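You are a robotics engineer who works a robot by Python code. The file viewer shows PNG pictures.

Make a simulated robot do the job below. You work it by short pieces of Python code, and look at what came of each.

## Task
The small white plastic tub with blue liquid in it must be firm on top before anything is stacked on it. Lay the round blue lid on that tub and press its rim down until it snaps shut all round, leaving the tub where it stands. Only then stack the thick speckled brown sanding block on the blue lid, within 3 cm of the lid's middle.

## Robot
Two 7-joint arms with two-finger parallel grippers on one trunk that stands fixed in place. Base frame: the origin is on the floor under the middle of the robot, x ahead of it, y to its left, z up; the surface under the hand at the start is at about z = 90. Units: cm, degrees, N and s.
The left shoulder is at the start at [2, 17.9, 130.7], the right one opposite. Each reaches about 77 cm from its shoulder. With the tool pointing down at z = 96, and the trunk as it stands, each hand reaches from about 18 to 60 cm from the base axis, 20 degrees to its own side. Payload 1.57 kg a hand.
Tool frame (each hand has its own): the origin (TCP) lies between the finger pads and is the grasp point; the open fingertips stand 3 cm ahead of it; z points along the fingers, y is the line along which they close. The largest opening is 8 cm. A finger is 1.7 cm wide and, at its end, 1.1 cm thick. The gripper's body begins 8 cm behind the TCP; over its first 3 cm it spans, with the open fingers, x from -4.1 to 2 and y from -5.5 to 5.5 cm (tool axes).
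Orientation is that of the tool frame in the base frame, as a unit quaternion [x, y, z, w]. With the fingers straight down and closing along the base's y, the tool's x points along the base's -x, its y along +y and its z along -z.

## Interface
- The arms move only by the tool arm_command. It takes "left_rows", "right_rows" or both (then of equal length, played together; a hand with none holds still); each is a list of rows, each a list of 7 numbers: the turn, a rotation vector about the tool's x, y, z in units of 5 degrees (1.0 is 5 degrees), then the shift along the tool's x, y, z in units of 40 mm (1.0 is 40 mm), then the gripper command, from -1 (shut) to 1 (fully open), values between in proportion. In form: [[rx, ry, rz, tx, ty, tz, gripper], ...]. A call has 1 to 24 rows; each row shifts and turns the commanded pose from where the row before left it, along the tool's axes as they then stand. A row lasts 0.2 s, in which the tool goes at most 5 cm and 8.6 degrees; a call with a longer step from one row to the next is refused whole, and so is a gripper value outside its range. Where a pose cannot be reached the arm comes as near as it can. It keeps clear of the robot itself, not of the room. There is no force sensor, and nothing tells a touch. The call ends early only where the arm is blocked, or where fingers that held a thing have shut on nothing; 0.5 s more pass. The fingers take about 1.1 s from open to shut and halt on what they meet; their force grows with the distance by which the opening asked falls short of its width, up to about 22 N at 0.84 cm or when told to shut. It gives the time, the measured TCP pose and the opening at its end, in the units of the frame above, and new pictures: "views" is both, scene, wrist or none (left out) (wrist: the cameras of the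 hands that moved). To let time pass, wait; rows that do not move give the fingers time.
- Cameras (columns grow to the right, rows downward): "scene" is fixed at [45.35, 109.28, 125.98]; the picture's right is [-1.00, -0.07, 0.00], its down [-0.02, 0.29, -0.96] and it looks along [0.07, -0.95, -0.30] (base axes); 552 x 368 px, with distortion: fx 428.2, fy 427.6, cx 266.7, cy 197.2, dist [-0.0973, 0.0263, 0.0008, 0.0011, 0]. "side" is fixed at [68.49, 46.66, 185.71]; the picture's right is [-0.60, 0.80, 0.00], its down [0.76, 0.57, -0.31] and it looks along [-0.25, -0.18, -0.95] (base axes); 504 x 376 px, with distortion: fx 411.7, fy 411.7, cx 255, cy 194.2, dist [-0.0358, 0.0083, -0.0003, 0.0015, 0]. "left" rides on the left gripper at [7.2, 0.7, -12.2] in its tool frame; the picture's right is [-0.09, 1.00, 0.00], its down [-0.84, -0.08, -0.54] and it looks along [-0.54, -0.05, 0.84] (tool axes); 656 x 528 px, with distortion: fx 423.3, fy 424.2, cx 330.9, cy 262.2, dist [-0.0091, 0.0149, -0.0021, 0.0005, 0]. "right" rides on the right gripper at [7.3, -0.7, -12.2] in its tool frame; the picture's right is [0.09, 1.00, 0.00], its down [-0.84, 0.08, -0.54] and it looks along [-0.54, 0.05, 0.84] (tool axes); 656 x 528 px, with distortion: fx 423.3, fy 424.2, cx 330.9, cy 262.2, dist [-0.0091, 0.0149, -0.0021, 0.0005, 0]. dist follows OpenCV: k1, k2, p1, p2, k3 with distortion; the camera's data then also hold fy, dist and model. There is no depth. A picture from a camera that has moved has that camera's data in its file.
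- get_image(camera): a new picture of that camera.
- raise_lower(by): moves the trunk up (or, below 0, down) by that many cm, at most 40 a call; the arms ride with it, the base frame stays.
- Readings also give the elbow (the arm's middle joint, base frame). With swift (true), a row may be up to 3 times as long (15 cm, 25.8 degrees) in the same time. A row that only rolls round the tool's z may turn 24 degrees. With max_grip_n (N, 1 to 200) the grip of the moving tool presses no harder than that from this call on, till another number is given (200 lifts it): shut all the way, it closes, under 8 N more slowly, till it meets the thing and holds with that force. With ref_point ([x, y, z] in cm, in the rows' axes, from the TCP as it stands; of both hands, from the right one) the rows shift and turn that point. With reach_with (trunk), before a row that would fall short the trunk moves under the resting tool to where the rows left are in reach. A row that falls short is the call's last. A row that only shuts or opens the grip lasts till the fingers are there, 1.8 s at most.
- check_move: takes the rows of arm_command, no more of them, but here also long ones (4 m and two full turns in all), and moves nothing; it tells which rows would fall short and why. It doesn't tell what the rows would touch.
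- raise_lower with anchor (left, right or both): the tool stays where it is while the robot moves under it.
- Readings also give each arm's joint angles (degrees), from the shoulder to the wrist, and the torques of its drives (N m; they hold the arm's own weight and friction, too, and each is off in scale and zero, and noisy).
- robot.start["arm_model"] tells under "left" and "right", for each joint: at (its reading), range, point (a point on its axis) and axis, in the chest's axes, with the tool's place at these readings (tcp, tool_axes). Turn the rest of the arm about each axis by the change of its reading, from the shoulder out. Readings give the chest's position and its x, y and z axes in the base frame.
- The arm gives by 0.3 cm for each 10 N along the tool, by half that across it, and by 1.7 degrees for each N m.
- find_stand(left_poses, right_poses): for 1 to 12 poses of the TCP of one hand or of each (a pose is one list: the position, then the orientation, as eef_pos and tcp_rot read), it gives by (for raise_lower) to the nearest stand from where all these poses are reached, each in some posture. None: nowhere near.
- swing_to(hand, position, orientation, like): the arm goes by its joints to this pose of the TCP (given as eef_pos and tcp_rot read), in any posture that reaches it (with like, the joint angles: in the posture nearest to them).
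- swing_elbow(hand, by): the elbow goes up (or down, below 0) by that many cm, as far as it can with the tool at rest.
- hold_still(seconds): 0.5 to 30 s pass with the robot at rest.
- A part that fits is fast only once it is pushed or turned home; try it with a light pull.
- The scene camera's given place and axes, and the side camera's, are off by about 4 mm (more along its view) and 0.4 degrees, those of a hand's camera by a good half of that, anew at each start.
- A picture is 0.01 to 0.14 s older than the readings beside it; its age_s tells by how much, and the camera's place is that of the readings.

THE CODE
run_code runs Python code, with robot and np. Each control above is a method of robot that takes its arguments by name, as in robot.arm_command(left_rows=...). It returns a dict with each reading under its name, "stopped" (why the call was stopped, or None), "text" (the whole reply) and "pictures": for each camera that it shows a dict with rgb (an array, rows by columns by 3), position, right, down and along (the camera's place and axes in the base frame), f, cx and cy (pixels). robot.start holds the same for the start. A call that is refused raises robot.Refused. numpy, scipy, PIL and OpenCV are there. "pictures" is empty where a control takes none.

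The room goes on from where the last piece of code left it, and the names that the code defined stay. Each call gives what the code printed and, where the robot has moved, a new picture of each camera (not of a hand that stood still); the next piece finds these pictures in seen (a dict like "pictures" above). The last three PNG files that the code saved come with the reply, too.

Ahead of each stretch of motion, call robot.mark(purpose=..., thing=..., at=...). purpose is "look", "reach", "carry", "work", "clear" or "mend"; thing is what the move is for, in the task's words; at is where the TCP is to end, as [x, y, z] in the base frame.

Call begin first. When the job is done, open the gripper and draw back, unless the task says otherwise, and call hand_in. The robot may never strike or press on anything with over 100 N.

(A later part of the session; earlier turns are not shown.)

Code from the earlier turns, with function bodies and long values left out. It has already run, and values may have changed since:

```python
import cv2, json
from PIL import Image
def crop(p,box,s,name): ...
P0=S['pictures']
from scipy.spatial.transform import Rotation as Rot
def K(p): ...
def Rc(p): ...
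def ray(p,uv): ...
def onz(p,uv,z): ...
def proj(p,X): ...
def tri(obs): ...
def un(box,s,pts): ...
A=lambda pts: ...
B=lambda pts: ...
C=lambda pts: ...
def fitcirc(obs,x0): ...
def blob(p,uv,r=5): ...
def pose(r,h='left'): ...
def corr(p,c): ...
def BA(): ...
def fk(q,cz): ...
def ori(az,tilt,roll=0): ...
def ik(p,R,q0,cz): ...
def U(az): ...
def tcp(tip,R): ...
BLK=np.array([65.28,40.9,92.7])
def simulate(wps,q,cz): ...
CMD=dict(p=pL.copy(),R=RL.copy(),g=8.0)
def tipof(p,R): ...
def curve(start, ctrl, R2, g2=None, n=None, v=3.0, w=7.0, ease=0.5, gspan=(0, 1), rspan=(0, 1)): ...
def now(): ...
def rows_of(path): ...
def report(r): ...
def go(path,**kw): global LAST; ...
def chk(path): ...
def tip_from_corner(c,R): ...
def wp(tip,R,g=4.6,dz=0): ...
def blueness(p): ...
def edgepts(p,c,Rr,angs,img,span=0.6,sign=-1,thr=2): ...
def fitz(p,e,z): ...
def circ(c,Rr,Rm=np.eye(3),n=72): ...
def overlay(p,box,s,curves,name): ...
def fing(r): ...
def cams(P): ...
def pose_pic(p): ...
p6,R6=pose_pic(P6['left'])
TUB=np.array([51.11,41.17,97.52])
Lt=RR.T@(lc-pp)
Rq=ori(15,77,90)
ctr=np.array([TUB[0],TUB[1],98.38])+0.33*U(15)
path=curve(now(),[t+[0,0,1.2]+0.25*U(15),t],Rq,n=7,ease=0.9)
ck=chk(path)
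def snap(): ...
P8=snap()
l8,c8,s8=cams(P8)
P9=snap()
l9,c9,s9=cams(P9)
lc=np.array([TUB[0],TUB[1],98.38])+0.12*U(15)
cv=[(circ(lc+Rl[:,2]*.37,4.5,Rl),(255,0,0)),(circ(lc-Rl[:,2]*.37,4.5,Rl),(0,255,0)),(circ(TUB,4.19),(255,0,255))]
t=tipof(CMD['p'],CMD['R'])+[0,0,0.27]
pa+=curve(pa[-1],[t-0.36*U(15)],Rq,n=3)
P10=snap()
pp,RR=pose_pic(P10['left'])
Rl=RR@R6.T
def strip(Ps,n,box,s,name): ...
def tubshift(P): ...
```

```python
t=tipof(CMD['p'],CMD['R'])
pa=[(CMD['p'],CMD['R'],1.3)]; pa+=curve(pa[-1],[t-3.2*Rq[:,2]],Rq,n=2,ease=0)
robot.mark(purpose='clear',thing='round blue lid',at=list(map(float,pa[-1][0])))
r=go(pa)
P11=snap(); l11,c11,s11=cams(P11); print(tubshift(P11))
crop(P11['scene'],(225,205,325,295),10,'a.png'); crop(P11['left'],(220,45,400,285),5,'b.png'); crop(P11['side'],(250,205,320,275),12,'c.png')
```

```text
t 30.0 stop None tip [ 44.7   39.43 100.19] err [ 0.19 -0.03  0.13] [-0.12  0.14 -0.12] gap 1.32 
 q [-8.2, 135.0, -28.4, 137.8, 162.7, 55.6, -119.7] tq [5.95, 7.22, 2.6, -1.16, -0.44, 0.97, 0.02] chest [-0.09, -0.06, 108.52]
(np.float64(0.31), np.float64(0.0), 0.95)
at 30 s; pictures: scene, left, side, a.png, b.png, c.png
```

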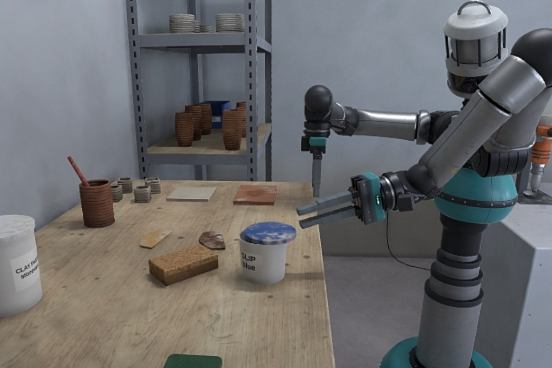

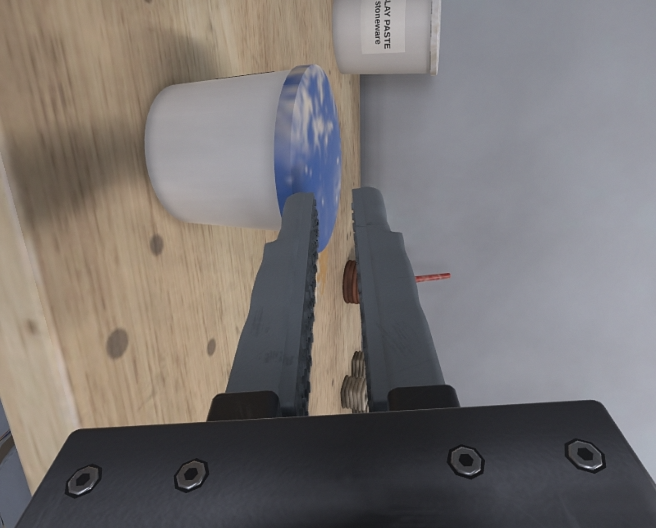

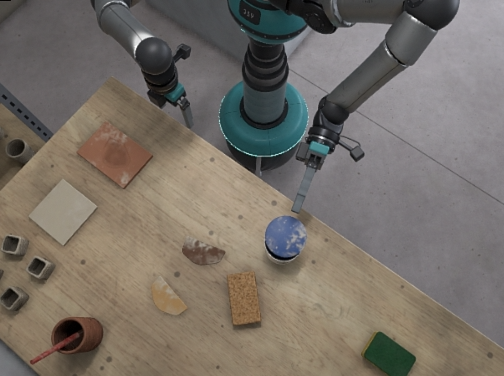

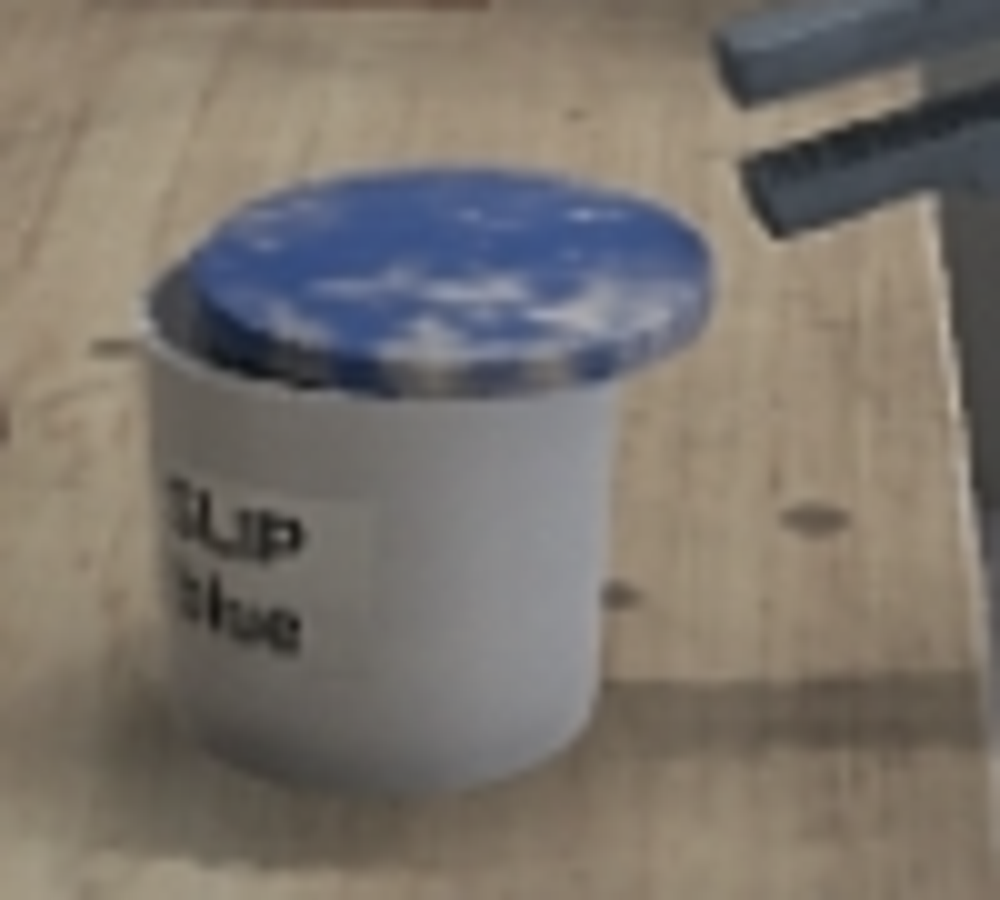

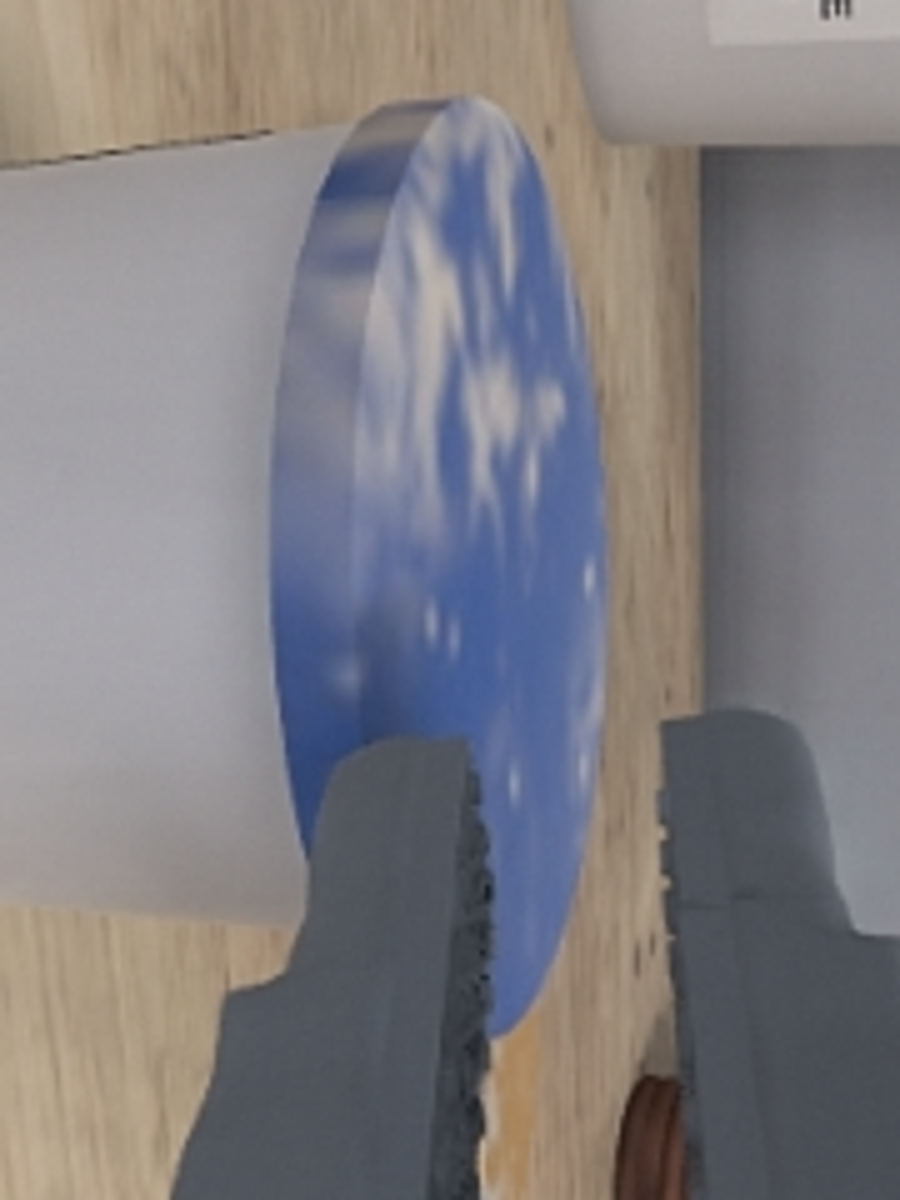

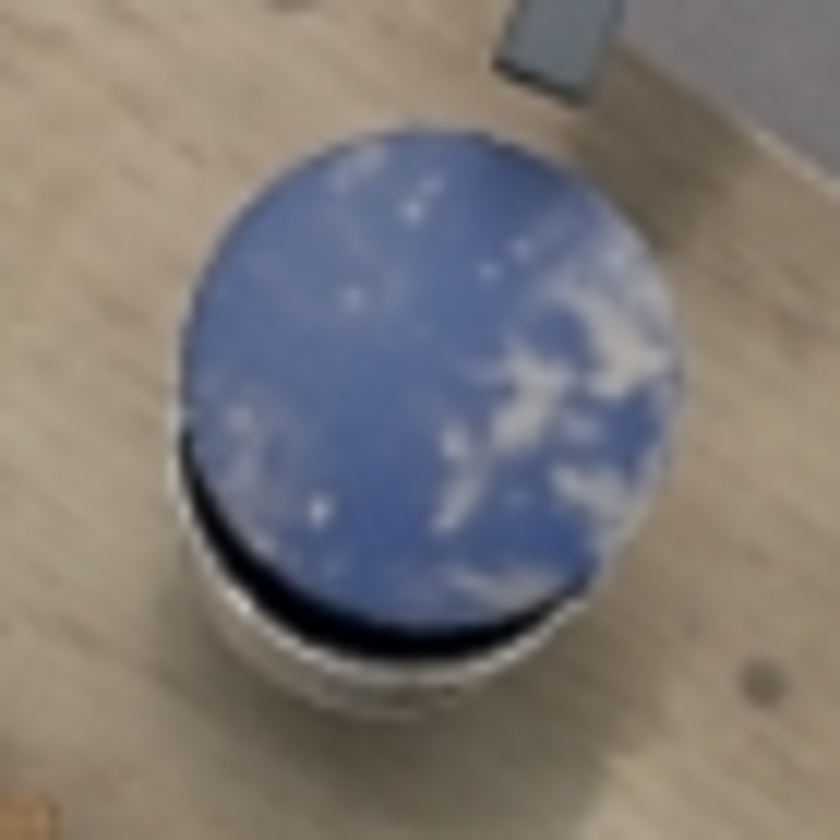

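```python
Wl=lambda p:un((220,45),5,p)
top=Wl([[465,96],[412,150],[375,275],[354,450],[355,640],[520,130],[568,260],[600,430],[608,620],[592,820],[555,960],[500,1038]])
bot=Wl([[350,130],[310,210],[280,350],[270,520],[278,700],[298,840]])
st=un((225,205),10,[[188,265],[300,182],[450,165],[600,184],[714,265],[450,362],[330,351],[580,347]])
se=un((250,205),12,[[180,380],[432,125],[686,380],[432,632],[253,200],[612,200],[253,558],[612,558]])
print(fitcirc([(l11,top),(c11,st),(s11,se)],[49.6,40.8,98.2,4.5]))
for z in (98.0,98.1,98.2): print(z,fitz(l11,top,z),fitz(l11,bot,z-.75),fitz(c11,st,z),fitz(s11,se,z))
# tub: base outline in the hand camera, rim in the side camera
TUB2=TUB-0.32*U(15)
cv=[(circ(TUB2,4.19),(255,0,255)),(circ([*TUB2[:2],90],3.6),(0,255,255))]
overlay(l11,(130,50,360,270),5,cv,'a.png'); overlay(c11,(225,205,325,295),10,cv,'b.png'); overlay(s11,(250,205,320,275),12,cv,'c.png')
print(TUB2,tipof(*pose_pic(P11['left'])))
```

```text
(array([49.72082911, 40.7514373 , 98.20429217,  4.56743732]), array([ 0.02,  0.05,  0.03,  0.02, -0.01, -0.01, -0.13, -0.  ,  0.01,
       -0.01, -0.1 , -0.06, -0.03,  0.1 ,  0.11,  0.02,  0.01, -0.01,
       -0.02, -0.09, -0.05,  0.01, -0.01,  0.1 , -0.08,  0.04,  0.09,
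        0.01]))
98.0 (array([50.43, 40.72,  4.71]), np.float64(0.05)) (array([50.56, 40.67,  4.83]), np.float64(0.021)) (array([49.77, 40.17,  4.62]), np.float64(0.035)) (array([49.7 , 40.78,  4.59]), np.float64(0.048))
98.1 (array([50.08, 40.76,  4.63]), np.float64(0.049)) (array([50.25, 40.7 ,  4.76]), np.float64(0.021)) (array([49.76, 40.42,  4.6 ]), np.float64(0.035)) (array([49.72, 40.79,  4.59]), np.float64(0.048))
98.2 (array([49.73, 40.79,  4.56]), np.float64(0.048)) (array([49.93, 40.73,  4.69]), np.float64(0.02)) (array([49.74, 40.67,  4.59]), np.float64(0.035)) (array([49.75, 40.79,  4.58]), np.float64(0.048))
[50.80090374 41.08717791 97.52      ] [ 44.65331928  39.54843352 100.11098337]
at 30 s; pictures: a.png, b.png, c.png
```

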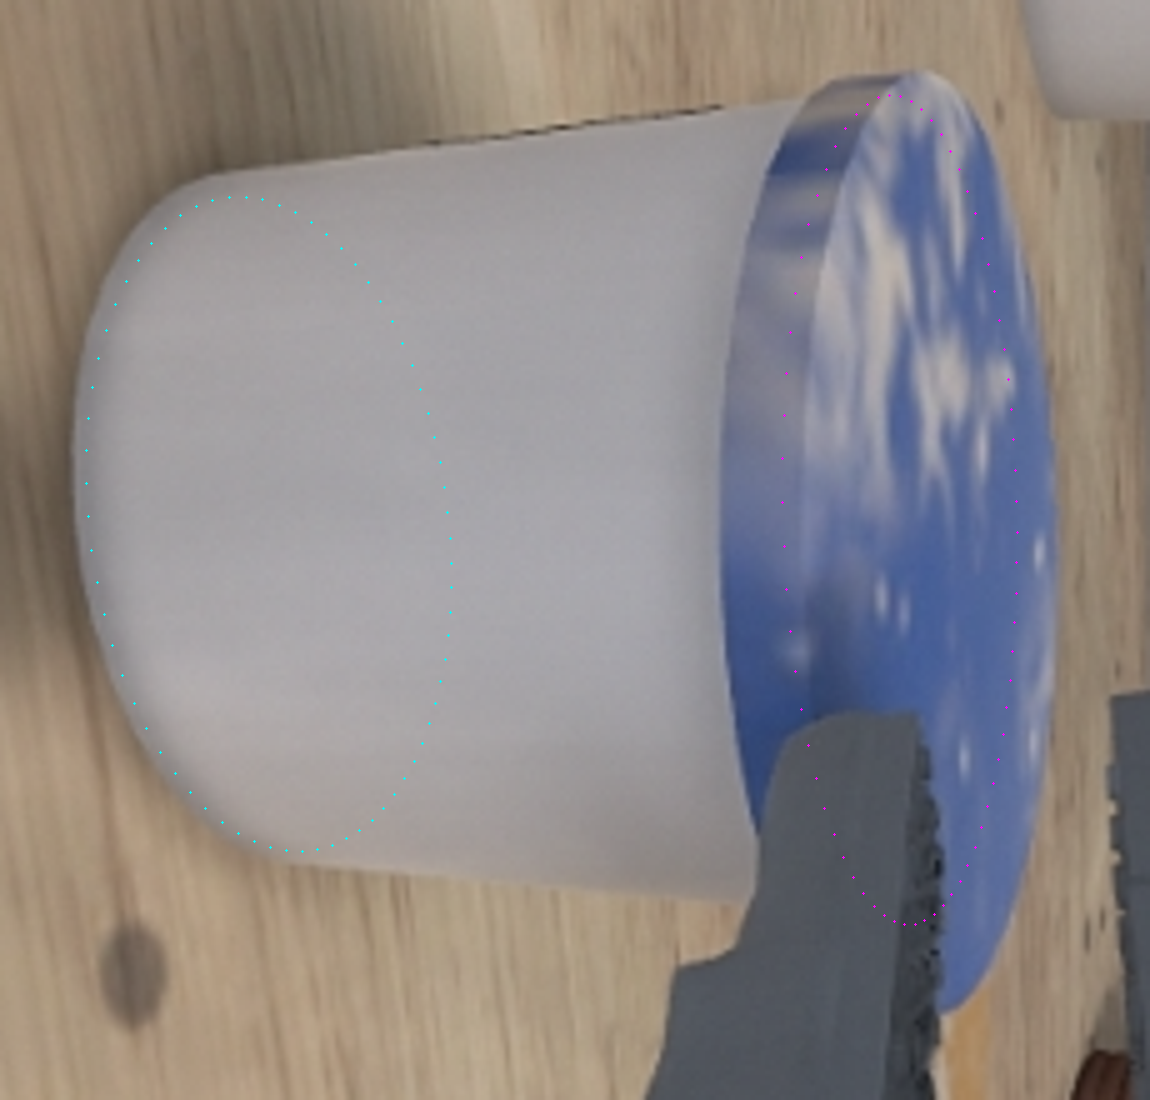

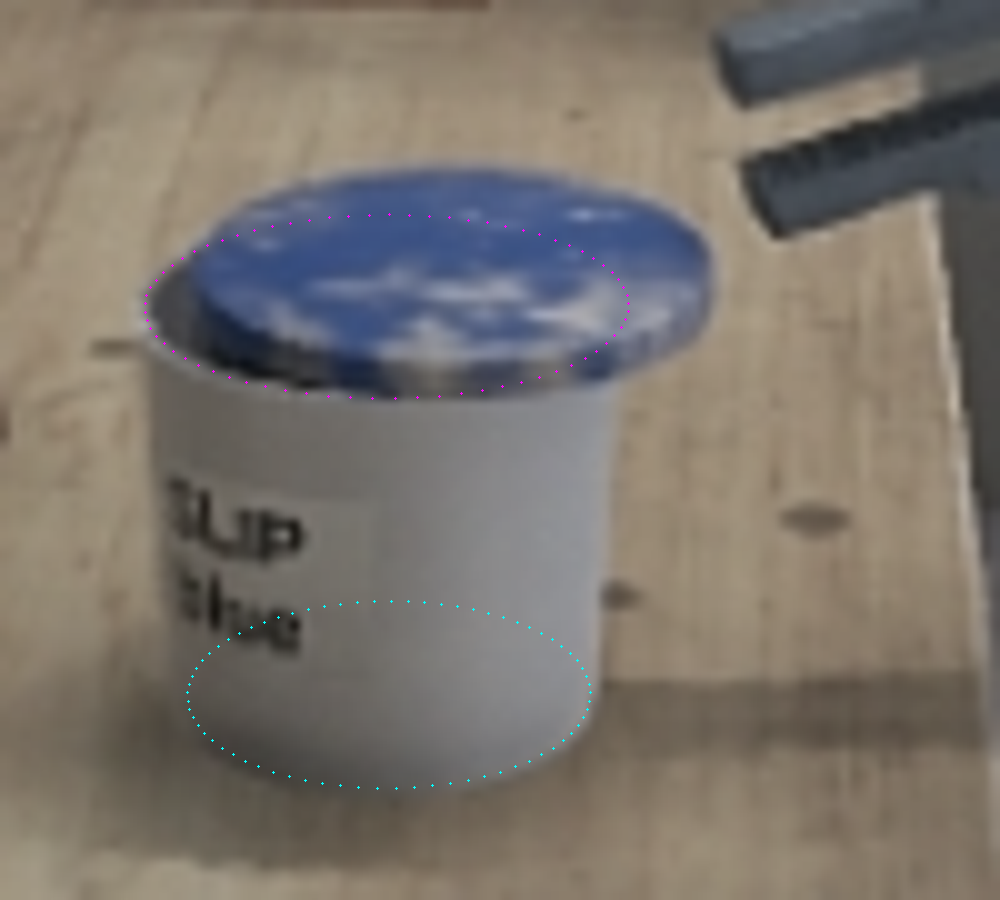

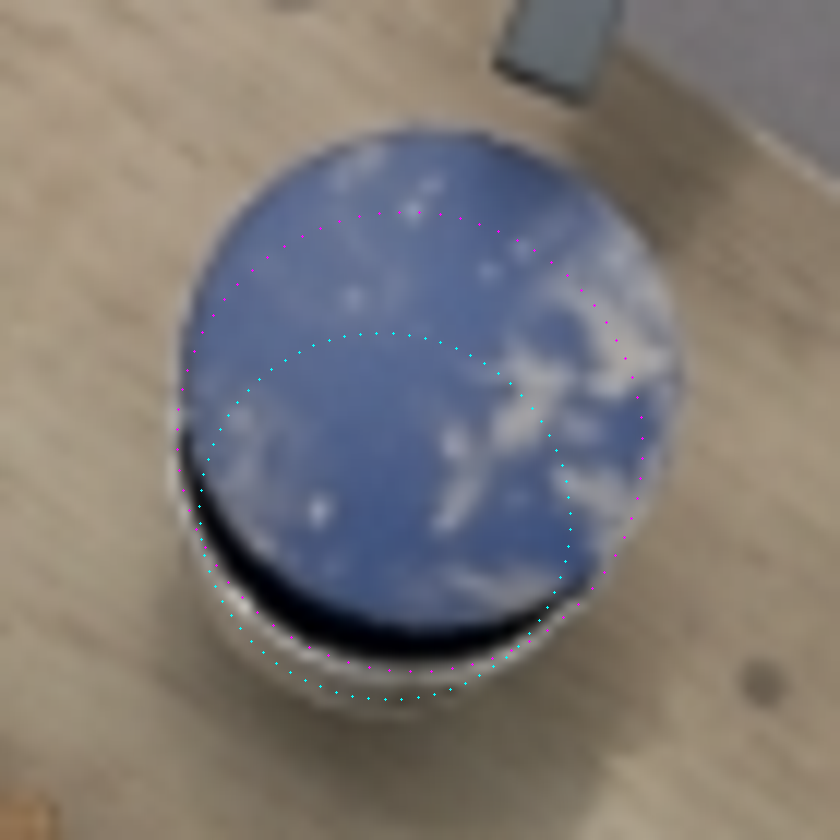

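```python
TUB=np.array([50.87,41.10,97.5])
off=np.array([44.67,39.5,100.14])-tipof(CMD['p'],CMD['R']); print(off)
CMD['p']=CMD['p']+off*[0.7,1,1]
t1=TUB-5.85*U(15);t1[2]=99.2; t2=TUB-4.3*U(15);t2[2]=99.2
pa=curve(now(),[t1],Rq,n=2); pa+=curve(pa[-1],[t2],Rq,n=6,ease=0.8)
robot.mark(purpose='work',thing='round blue lid',at=list(map(float,pa[-1][0])))
r=go(pa)
P12=snap(); l12,c12,s12=cams(P12); print(tubshift(P12),tipof(*pose_pic(P12['left'])),t2)
cv=[(circ([*TUB[:2],98.22],4.54),(255,0,0)),(circ([*TUB[:2],97.47],4.54),(0,255,0))]
overlay(l12,(200,50,400,285),5,cv,'a.png'); overlay(c12,(225,205,325,295),10,cv,'b.png'); overlay(s12,(250,205,320,275),12,cv,'c.png')
```

```text
[0.15978057 0.04039294 0.08713531]
t 31.9 stop None tip [46.8  39.82 99.12] err [ 0.09 -0.17 -0.08] [-0.12  0.14 -0.12] gap 1.31 
 q [-13.9, 133.2, -23.3, 133.0, 163.7, 55.0, -120.3] tq [6.04, 8.12, 3.12, -1.75, -0.37, 0.88, 0.02] chest [-0.11, -0.05, 108.52]
(np.float64(0.31), np.float64(0.02), 0.95) [46.74050482 39.96074826 99.22901513] [46.71651895 39.98707811 99.2       ]
at 32 s; pictures: scene, left, side, a.png, b.png, c.png
```

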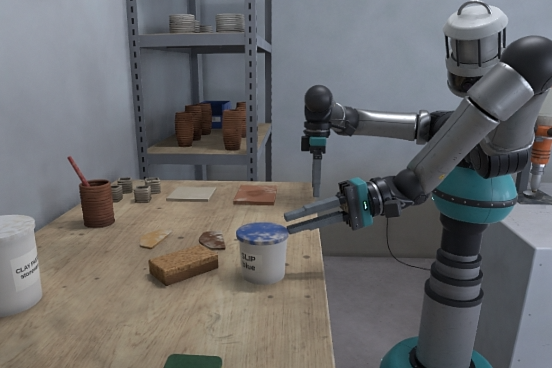

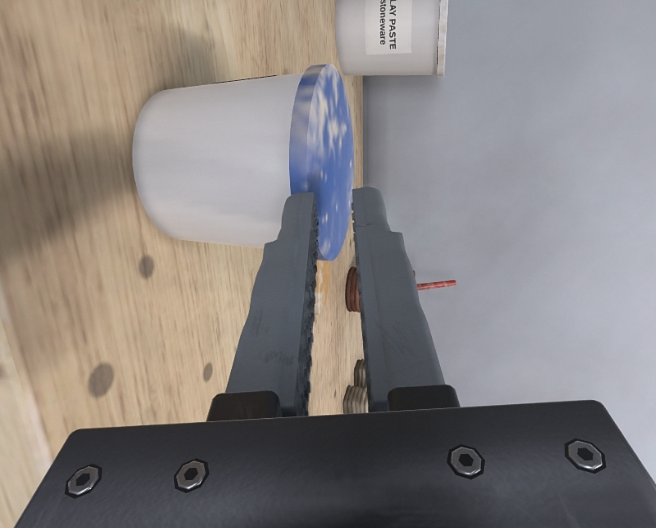

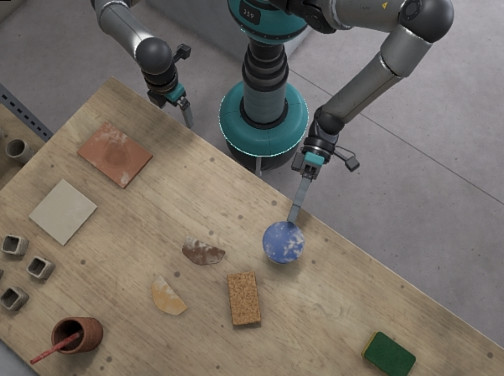

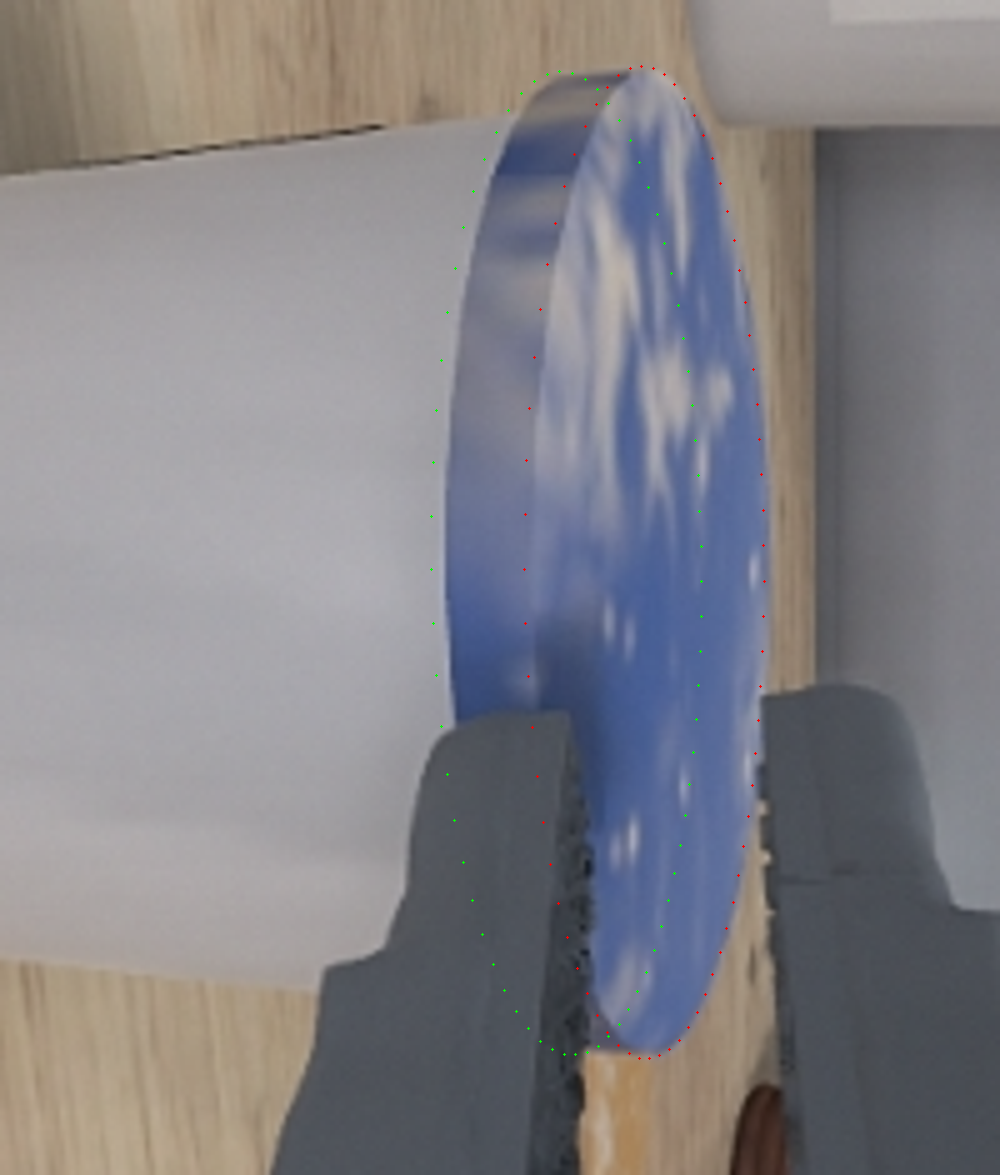

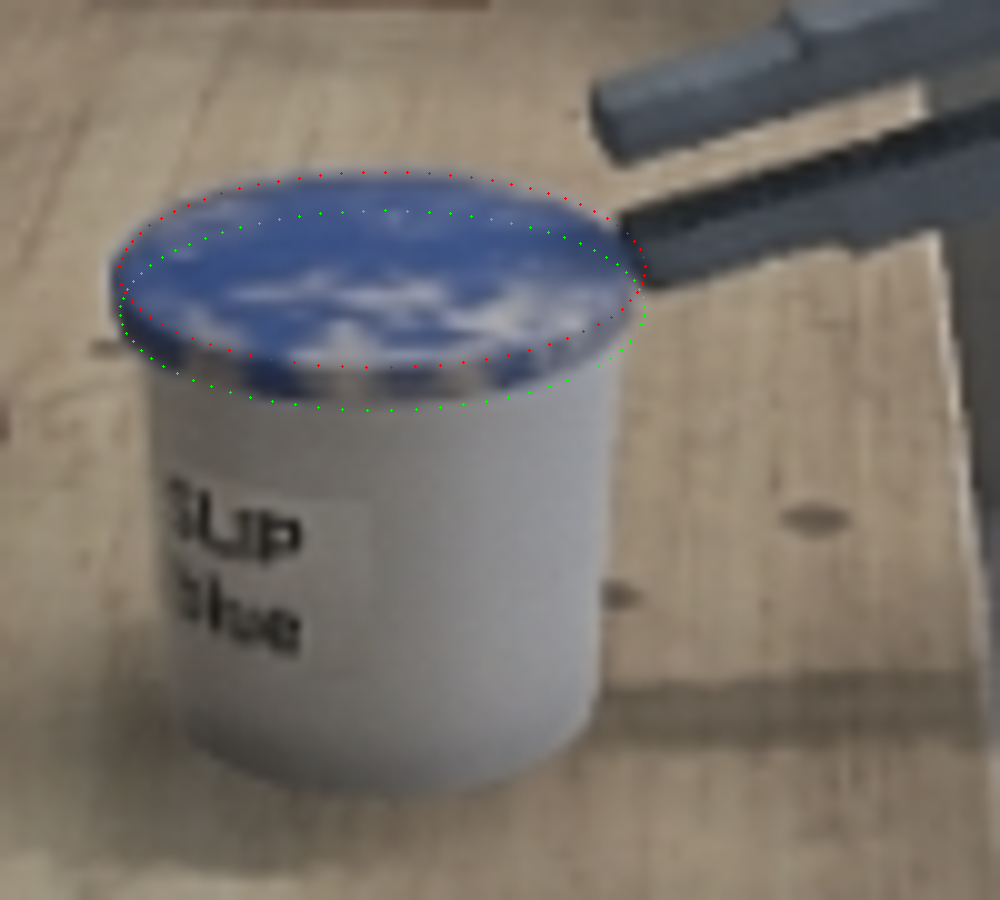

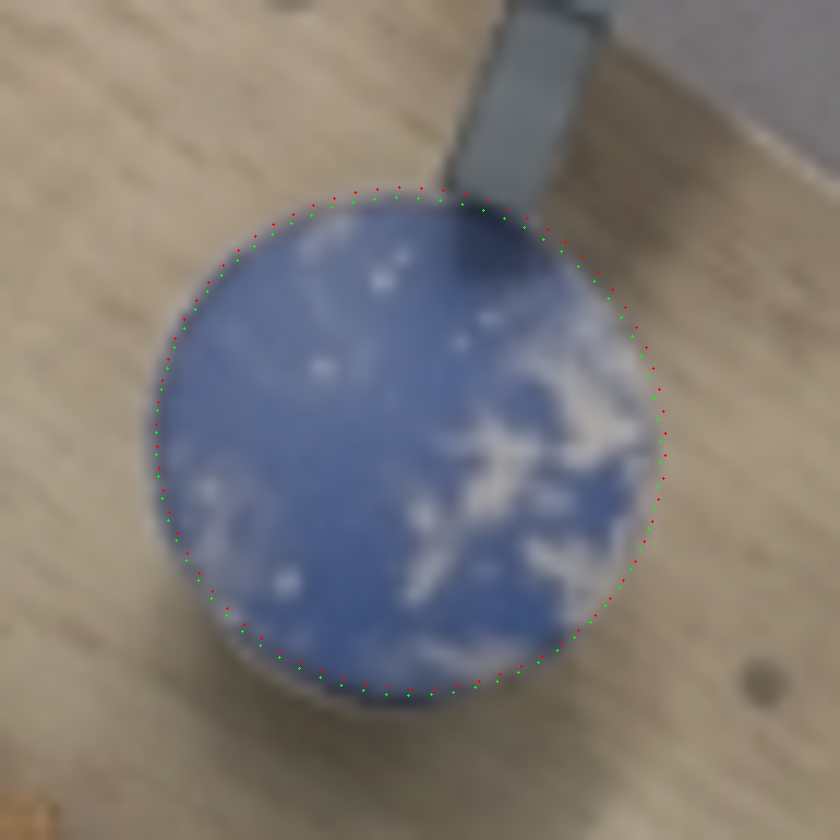

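```python
qn=np.array(r['left_joint angles']); cz=119.5
for yaw in (-75,-45):
  R=ori(yaw,0); tip=np.array([*TUB[:2],104.5])
  for seed in ([90,45,-70,40,70,-95,-60],[110,35,-120,40,110,-80,-60],[90,45,-70,40,-110,95,110]):
    q,e=ik(tcp(tip,R),R,np.array(seed,float),cz); print(yaw,q.round(0),round(e,2),fk(q,cz)[2][3].round(1))
    print(np.array([tipof(*fk(qn+(q-qn)*s,cz)[:2]) for s in np.linspace(0,1,7)]).round(0).tolist())
```

```text
-75 [  94.   42.  -70.   38.   74. -106.  -81.] 0.0 [ 25.2  35.6 122. ]
[[47.0, 40.0, 110.0], [50.0, 44.0, 113.0], [51.0, 47.0, 110.0], [53.0, 47.0, 103.0], [54.0, 44.0, 98.0], [54.0, 42.0, 97.0], [51.0, 41.0, 104.0]]
-75 [ 110.   41. -120.   38.  112.  -92.  -82.] 0.0 [ 24.6  35.3 126.4]
[[47.0, 40.0, 110.0], [47.0, 49.0, 109.0], [47.0, 51.0, 101.0], [49.0, 46.0, 93.0], [51.0, 39.0, 89.0], [52.0, 37.0, 92.0], [51.0, 41.0, 104.0]]
-75 [  94.   42.  -70.   38. -106.  106.   99.] 0.0 [ 25.2  35.6 122. ]
[[47.0, 40.0, 110.0], [47.0, 41.0, 129.0], [41.0, 37.0, 134.0], [38.0, 31.0, 126.0], [42.0, 27.0, 113.0], [47.0, 30.0, 102.0], [51.0, 41.0, 104.0]]
-45 [  93.   42.  -69.   38.   73. -106.  -51.] 0.0 [ 25.3  35.6 121.9]
[[47.0, 40.0, 110.0], [50.0, 44.0, 113.0], [51.0, 47.0, 110.0], [53.0, 47.0, 104.0], [54.0, 45.0, 98.0], [54.0, 42.0, 97.0], [51.0, 41.0, 104.0]]
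-45 [ 111.   41. -122.   38.  113.  -92.  -52.] 0.0 [ 24.6  35.3 126.5]
[[47.0, 40.0, 110.0], [47.0, 49.0, 108.0], [47.0, 51.0, 101.0], [49.0, 45.0, 93.0], [51.0, 39.0, 89.0], [52.0, 37.0, 92.0], [51.0, 41.0, 104.0]]
-45 [  93.   42.  -69.   38. -107.  106.  129.] 0.0 [ 25.3  35.6 121.8]
[[47.0, 40.0, 110.0], [47.0, 41.0, 129.0], [41.0, 37.0, 134.0], [38.0, 31.0, 126.0], [42.0, 27.0, 113.0], [47.0, 31.0, 102.0], [51.0, 41.0, 104.0]]
at 32 s; pictures: none, as the robot has not moved
```

```python
import io,contextlib
def jpath(qa,qb,cz):
    T=np.array([fk(qa+(qb-qa)*s,cz)[0] for s in np.linspace(0,1,21)]); L=np.linspace(T[0],T[-1],50)
    return round(min(T[0,2],T[-1,2])-T[:,2].min(),1), round(max(np.linalg.norm(L-t,axis=1).min() for t in T),1)
cz=119.5
R=ori(-45,0); tip=np.array([*TUB[:2],106])
G=[ik(tcp(tip,R),R,np.array(s,float),cz)[0] for s in([90,45,-50,40,55,-105,-60],[90,45,-70,40,70,-95,-60],[110,35,-120,40,110,-80,-60])]; print(np.round(G))
for tp,o in (([45,40,102],(15,77,90)),([45,40,102],(10,45,70)),([45,40,102],(0,25,50)),([45,40,102],(0,10,45)),([42,42,101],(0,0,45)),([48,41,102],(0,25,50))):
    qa=simulate([('m',tp,ori(*o))],qn,108.5); print(tp,o,[jpath(qa,g,cz) for g in G])
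    print(robot.check_move(left_rows=rows_of(curve(now(),[[44.5,39.5,100.5],tp],ori(*o))))['text'][:150])
```

```text
[[  90.   39.  -51.   36.   56. -112.  -55.]
 [  96.   41.  -69.   36.   72. -107.  -52.]
 [ 112.   40. -121.   36.  113.  -94.  -53.]]
m [  -5.  137.  -29.  137.  164.   52. -119.] 0.0 elbow [  6.  39. 129.]
[45, 40, 102] (15, 77, 90) [(np.float64(4.9), np.float64(8.1)), (np.float64(7.6), np.float64(8.6)), (np.float64(16.5), np.float64(16.6))]
every row is in reach
m [  4. 136. -16. 117.  97. -24. -26.] 2.41 elbow [  3.  39. 129.]
[45, 40, 102] (10, 45, 70) [(np.float64(6.0), np.float64(21.4)), (np.float64(8.6), np.float64(21.0)), (np.float64(17.1), np.float64(22.4))]
left hand would fall short: row 3, 4, 5, 6, 7 (row 3: joint 2, 5 at its end (1 is at the shoulder); short by 0.8 cm and 6.0 degrees; another posture o
m [-10. 131.   2.  94. 128. -54. -45.] 3.12 elbow [  8.  40. 127.]
[45, 40, 102] (0, 25, 50) [(np.float64(8.7), np.float64(21.9)), (np.float64(10.4), np.float64(21.7)), (np.float64(16.2), np.float64(22.4))]
left hand would fall short: row 3, 4, 5, 6, 7, 8, 9, 10 (row 3: joint 2, 5 at its end (1 is at the shoulder); short by 0.4 cm and 4.0 degrees; another
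m [-26. 137.  12.  75. 136. -73. -47.] 4.57 elbow [ 14.  37. 127.]
[45, 40, 102] (0, 10, 45) [(np.float64(11.2), np.float64(28.1)), (np.float64(12.4), np.float64(28.0)), (np.float64(17.2), np.float64(28.6))]
left hand would fall short: row 3, 4, 5, 6, 7, 8, 9, 10, 11, 12, 13 (row 3: joint 2, 5 at its end (1 is at the shoulder); short by 0.4 cm and 4.0 degr
m [-30. 140.   8.  69. 141. -82. -53.] 5.18 elbow [ 16.  36. 127.]
[42, 42, 101] (0, 0, 45) [(np.float64(12.3), np.float64(27.4)), (np.float64(13.4), np.float64(27.5)), (np.float64(17.9), np.float64(28.7))]
left hand would fall short: row 2, 3, 4, 5, 6, 7, 8, 9, 10, 11, 12, 13 (row 2: joint 2, 5 at its end (1 is at the shoulder); short by 0.3 cm and 2.0 d
m [-18. 133.   6.  85. 132. -55. -50.] 2.9 elbow [ 11.  39. 127.]
[48, 41, 102] (0, 25, 50) [(np.float64(10.4), np.float64(25.3)), (np.float64(11.8), np.float64(25.1)), (np.float64(17.3), np.float64(25.7))]
left hand would fall short: row 3, 4, 5, 6, 7, 8, 9, 10, 11 (row 3: joint 2, 5 at its end (1 is at the shoulder); short by 0.4 cm and 4.0 degrees; ano
at 32 s; pictures: scene, side
```

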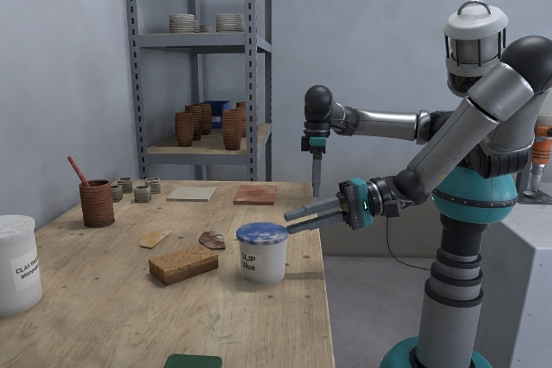

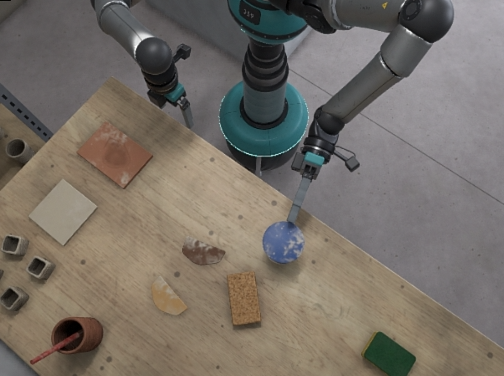

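```python
qa=simulate([('m',[45.3,39.7,100.5],Rq)],qn,108.5)
for cz in (119.5,122.5):
 for tp,o in (([50.9,41.1,106],(20,0,65)),([50,41,105],(20,20,65)),([50,41,105],(20,35,65)),([50,41,105],(20,50,65))):
    R=ori(*o); out=[]
    for s in([50,40,-10,70,20,-105,-60],[75,45,-40,60,45,-105,-60],[90,45,-70,40,70,-95,-60],[100,45,-95,40,90,-95,-60],[110,35,-120,40,110,-80,-60]):
        q,e=ik(tcp(tp,R),R,np.array(s,float),cz); out.append((q.round(0).tolist(),tuple(map(float,jpath(qa,q,cz)))))
    print(cz,tp,o); [print('   ',x) for x in out]
```

```text
m [  -9.  135.  -27.  137.  164.   55. -120.] 0.0 elbow [  7.  40. 127.]
119.5 [50.9, 41.1, 106] (20, 0, 65)
    ([87.0, 36.0, -36.0, 35.0, 43.0, -115.0, -58.0], (3.5, 9.3))
    ([88.0, 37.0, -40.0, 35.0, 46.0, -114.0, -57.0], (3.9, 8.9))
    ([96.0, 41.0, -69.0, 35.0, 72.0, -107.0, -53.0], (8.1, 9.1))
    ([103.0, 42.0, -94.0, 35.0, 92.0, -101.0, -52.0], (12.1, 12.2))
    ([112.0, 40.0, -121.0, 35.0, 113.0, -94.0, -53.0], (17.1, 17.2))
119.5 [50, 41, 105] (20, 20, 65)
    ([57.0, 44.0, -12.0, 83.0, 40.0, -115.0, -45.0], (0.1, 9.8))
    ([63.0, 54.0, -28.0, 83.0, 54.0, -107.0, -38.0], (1.1, 7.3))
    ([85.0, 64.0, -66.0, 83.0, 73.0, -92.0, -30.0], (3.6, 4.9))
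    ([102.0, 66.0, -91.0, 83.0, 82.0, -84.0, -28.0], (5.2, 6.9))
    ([123.0, 63.0, -122.0, 83.0, 92.0, -74.0, -28.0], (7.4, 10.4))
119.5 [50, 41, 105] (20, 35, 65)
    ([42.0, 37.0, 6.0, 101.0, 26.0, -111.0, -50.0], (0.0, 15.1))
    ([47.0, 62.0, -21.0, 101.0, 51.0, -94.0, -29.0], (0.7, 11.1))
    ([80.0, 75.0, -68.0, 101.0, 65.0, -78.0, -19.0], (3.0, 6.9))
    ([99.0, 76.0, -91.0, 101.0, 68.0, -73.0, -17.0], (4.0, 7.6))
    ([119.0, 74.0, -115.0, 101.0, 72.0, -68.0, -15.0], (5.2, 9.3))
119.5 [50, 41, 105] (20, 50, 65)
    ([27.0, 34.0, 13.0, 115.0, 21.0, -98.0, -50.0], (0.0, 18.8))
    ([25.0, 47.0, 6.0, 115.0, 30.0, -91.0, -37.0], (0.0, 17.7))
    ([76.0, 83.0, -73.0, 115.0, 48.0, -64.0, -4.0], (3.5, 9.1))
    ([95.0, 83.0, -93.0, 115.0, 48.0, -63.0, -3.0], (4.2, 9.2))
    ([113.0, 82.0, -113.0, 115.0, 49.0, -61.0, -1.0], (5.0, 10.1))
122.5 [50.9, 41.1, 106] (20, 0, 65)
    ([80.0, 35.0, -27.0, 40.0, 36.0, -115.0, -58.0], (1.9, 9.7))
    ([82.0, 38.0, -38.0, 40.0, 47.0, -113.0, -55.0], (3.0, 7.8))
    ([91.0, 43.0, -69.0, 40.0, 73.0, -105.0, -50.0], (6.6, 7.3))
    ([100.0, 44.0, -94.0, 40.0, 92.0, -98.0, -49.0], (10.2, 10.3))
    ([110.0, 42.0, -122.0, 40.0, 113.0, -90.0, -51.0], (15.0, 15.3))
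122.5 [50, 41, 105] (20, 20, 65)
    ([51.0, 39.0, -4.0, 84.0, 32.0, -115.0, -50.0], (0.0, 11.0))
    ([58.0, 55.0, -28.0, 84.0, 54.0, -103.0, -36.0], (0.6, 7.3))
    ([81.0, 66.0, -67.0, 84.0, 73.0, -88.0, -29.0], (2.7, 4.4))
    ([99.0, 67.0, -93.0, 84.0, 81.0, -80.0, -27.0], (4.3, 6.3))
    ([120.0, 64.0, -122.0, 84.0, 91.0, -70.0, -26.0], (6.3, 9.6))
122.5 [50, 41, 105] (20, 35, 65)
    ([36.0, 36.0, 7.0, 102.0, 26.0, -107.0, -50.0], (0.0, 15.3))
    ([42.0, 63.0, -22.0, 102.0, 51.0, -89.0, -27.0], (0.2, 11.1))
    ([77.0, 76.0, -70.0, 102.0, 63.0, -73.0, -17.0], (2.3, 6.8))
    ([96.0, 76.0, -92.0, 102.0, 66.0, -69.0, -15.0], (3.2, 7.4))
    ([116.0, 75.0, -116.0, 102.0, 69.0, -64.0, -12.0], (4.3, 9.0))
122.5 [50, 41, 105] (20, 50, 65)
    ([22.0, 32.0, 14.0, 115.0, 20.0, -93.0, -51.0], (0.0, 18.9))
    ([45.0, 80.0, -45.0, 115.0, 42.0, -64.0, -5.0], (1.9, 10.9))
    ([73.0, 83.0, -76.0, 115.0, 43.0, -61.0, -1.0], (2.9, 9.2))
    ([91.0, 83.0, -95.0, 115.0, 44.0, -59.0, 1.0], (3.6, 9.3))
    ([109.0, 82.0, -114.0, 115.0, 44.0, -57.0, 3.0], (4.4, 10.2))
at 32 s; pictures: none, as the robot has not moved
```

```python
tp=np.array([50.3,41,105.3]); R=ori(20,14,65)
robot.mark(purpose='reach',thing='rim of the round blue lid',at=list(map(float,tcp(tp,R))))
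r=go(curve(now(),[[45.3,39.7,100.5]],Rq,n=2))
r=robot.raise_lower(by=12.5); CMD['p'],CMD['R']=pose(r); report(r)
cz=r['chest position'][2]
q,e=ik(tcp(tp,R),R,np.array([70,45,-38,70,50,-105,-50.]),cz); print(q.round(0),e,jpath(np.array(r['left_joint angles']),q,cz))
try:
    r=robot.swing_to(hand='left',position=list(map(float,tcp(tp,R))),orientation=list(map(float,Rot.from_matrix(R).as_quat())),like=[round(float(x),1) for x in q])
    CMD['p'],CMD['R']=tcp(tp,R),R; report(r); print(r['text'][:300])
except robot.Refused as ex: print('refused',ex)
```

```text
t 32.8 stop None tip [ 45.4   39.72 100.38] err [ 0.1   0.02 -0.12] [-0.2   0.29 -0.18] gap 1.32 
 q [-9.0, 135.4, -27.0, 136.2, 163.5, 54.3, -119.4] tq [5.75, 7.65, 2.95, -1.68, -0.46, 1.09, 0.06] chest [-0.11, -0.05, 108.52]
t 34.8 stop None tip [ 45.44  39.61 112.93] err [0. 0. 0.] [0. 0. 0.] gap 1.32 
 q [-9.1, 135.1, -26.8, 136.2, 163.6, 54.5, -119.7] tq [6.18, 7.87, 2.77, -1.49, -0.35, 0.88, 0.05] chest [-0.03, -0.05, 120.87]
[  68.   51.  -32.   73.   54. -109.  -41.] 0.0006217890389665854 (np.float64(1.5), np.float64(5.6))
t 39.0 stop None tip [ 50.43  41.12 105.29] err [ 0.13  0.12 -0.01] [-0.04  0.35  0.25] gap 1.32 
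 q [68.0, 50.2, -32.5, 72.6, 54.1, -109.4, -41.0] tq [11.54, 3.54, 3.84, 2.9, -0.01, 0.05, 0.08] chest [0.0, -0.06, 120.83]
clock: 39.0
left_eef_pos: [49.77, 40.87, 108.21]
left_tcp_rot: [0.378, 0.918, 0.081, 0.087]
left_finger_gap: 1.32
left_joint angles: [68.0, 50.2, -32.5, 72.6, 54.1, -109.4, -41.0]
left_joint torques: [11.54, 3.54, 3.84, 2.9, -0.01, 0.05, 0.08]
left_elbow: [21.24, 39.49, 115.45]
right_eef_pos: [40.07
at 39 s; pictures: scene, right, left, side
```

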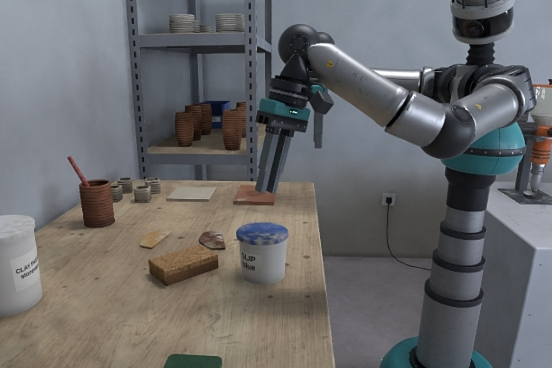

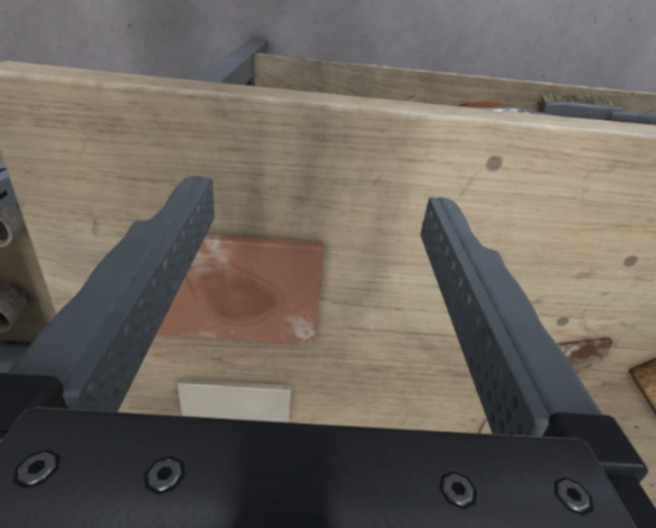

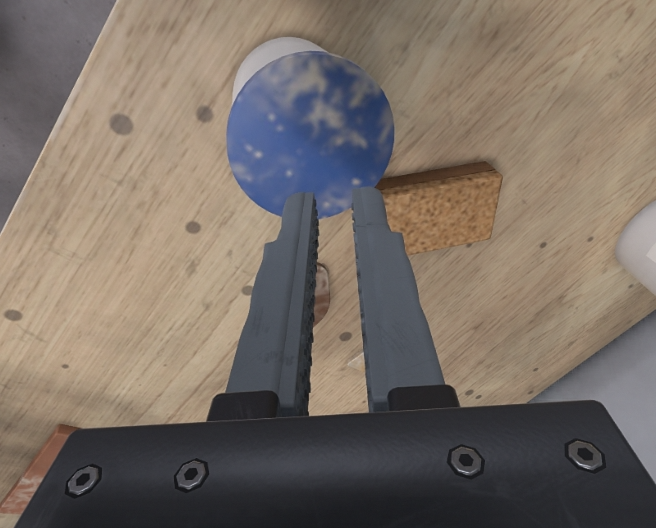

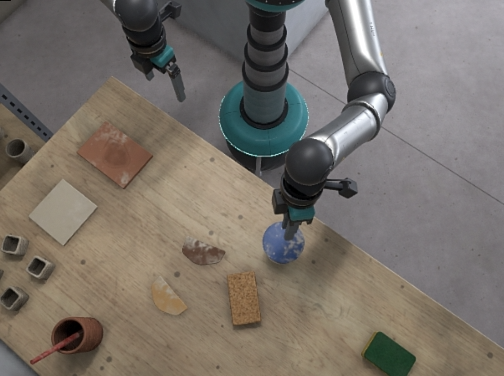

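```python
P13=dict(seen); l13,c13,s13=cams(P13)
e=edgepts(l13,[51,41.1,98.24],4.52,range(0,360,8),blueness(l13),thr=8); print(len(e),fitz(l13,e,98.24))
CMD['p'],CMD['R']=pose_pic(P13['left'])
Rv=ori(-45,0); PC=np.array([50.9,41.1,0])
path=curve(now(),[PC+[0,0,101.5],PC+[0,0,98.8]],Rv,6.2,n=8,gspan=(0,.7))
robot.mark(purpose='reach',thing='rim of the round blue lid',at=list(map(float,path[-1][0])))
ck=chk(path+[wp(PC+[0,0,96.5],Rv),wp(PC+[0,0,98.5],ori(45,0)),wp(BLK+[0,0,5],ori(45,48)),wp(BLK+[0,0,-1.5],ori(45,48))])
if 'would fall short' not in chk(path)['text']: r=go(path)
P14=snap(); r14=r
```

```text
32 (array([50.95, 41.  ,  4.53]), np.float64(0.038))
every row is in reach
every row is in reach
t 40.9 stop None tip [50.72 41.16 98.68] err [-0.18  0.06 -0.12] [-0.09 -0.21 -0.03] gap 6.25 
 q [74.0, 40.4, -38.6, 44.4, 50.8, -107.1, -53.0] tq [13.09, 1.99, 2.41, 3.64, -0.07, -0.04, 0.07] chest [-0.02, -0.05, 120.83]
at 41 s; pictures: scene, left, side
```

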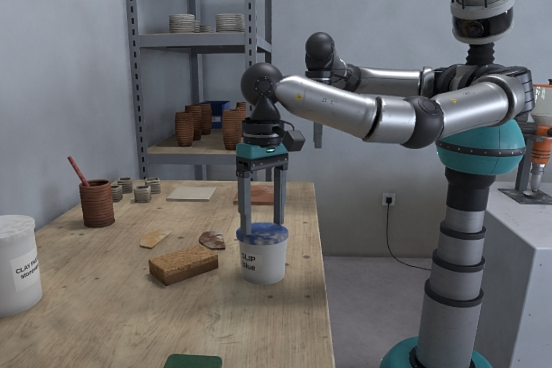

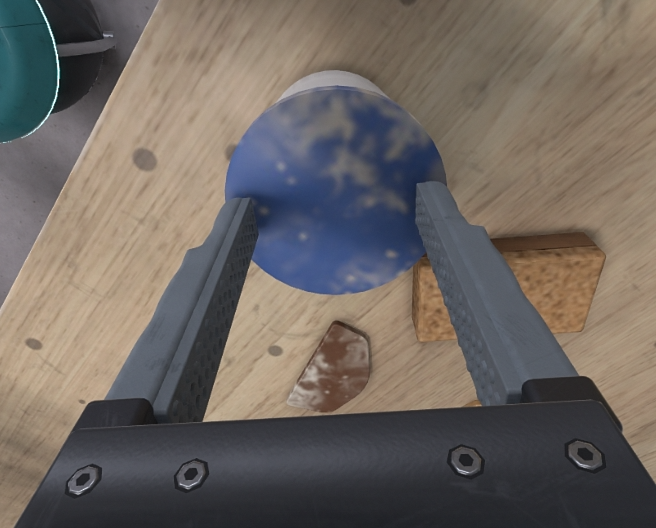

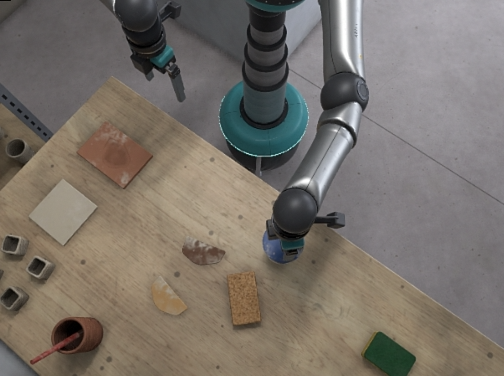

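```python
def force(r,r0):
    q=np.array(r['left_joint angles']); J=np.array([(tipof(*fk(q+np.eye(7)[i]*.1,120)[:2])-tipof(*fk(q,120)[:2]))/np.radians(.1)/100 for i in range(7)])
    d=np.array(r['left_joint torques'])-r0['left_joint torques']
    return np.linalg.lstsq(J,d,rcond=None)[0].round(1), round(J[:,2]@d/(J[:,2]@J[:,2]),1)
print(tipof(*pose_pic(P14['left'])))
PC=np.array([51.0,41.07,0])
pa=curve(now(),[PC+[0,0,98.45]],Rv,n=1); pa+=curve(pa[-1],[PC+[0,0,97.25]],Rv,n=5,ease=.5)
robot.mark(purpose='work',thing='rim of the round blue lid',at=list(map(float,pa[-1][0])))
r=go(pa); print(force(r,r14))
P15=snap(); print(tubshift(P15),tipof(*pose_pic(P15['left'])))
strip([P13,P14,P15],'scene',(225,212,305,252),10,'a.png')
```

```text
[50.7615604  41.24354446 98.75059953]
t 42.2 stop None tip [50.95 41.15 98.32] err [-0.05  0.08  1.07] [-0.24 -0.27  0.08] gap 6.24 
 q [74.2, 39.6, -38.7, 42.3, 50.3, -105.9, -53.8] tq [4.96, -0.91, 0.51, 0.85, 0.27, 0.97, 0.03] chest [-0.14, -0.13, 120.74]
(array([  4.5,  -1.1, -18.8]), np.float64(-16.7))
(np.float64(0.31), np.float64(0.02), 0.94) [50.9498112  41.18498638 98.45316106]
at 42 s; pictures: scene, left, side, a.png
```

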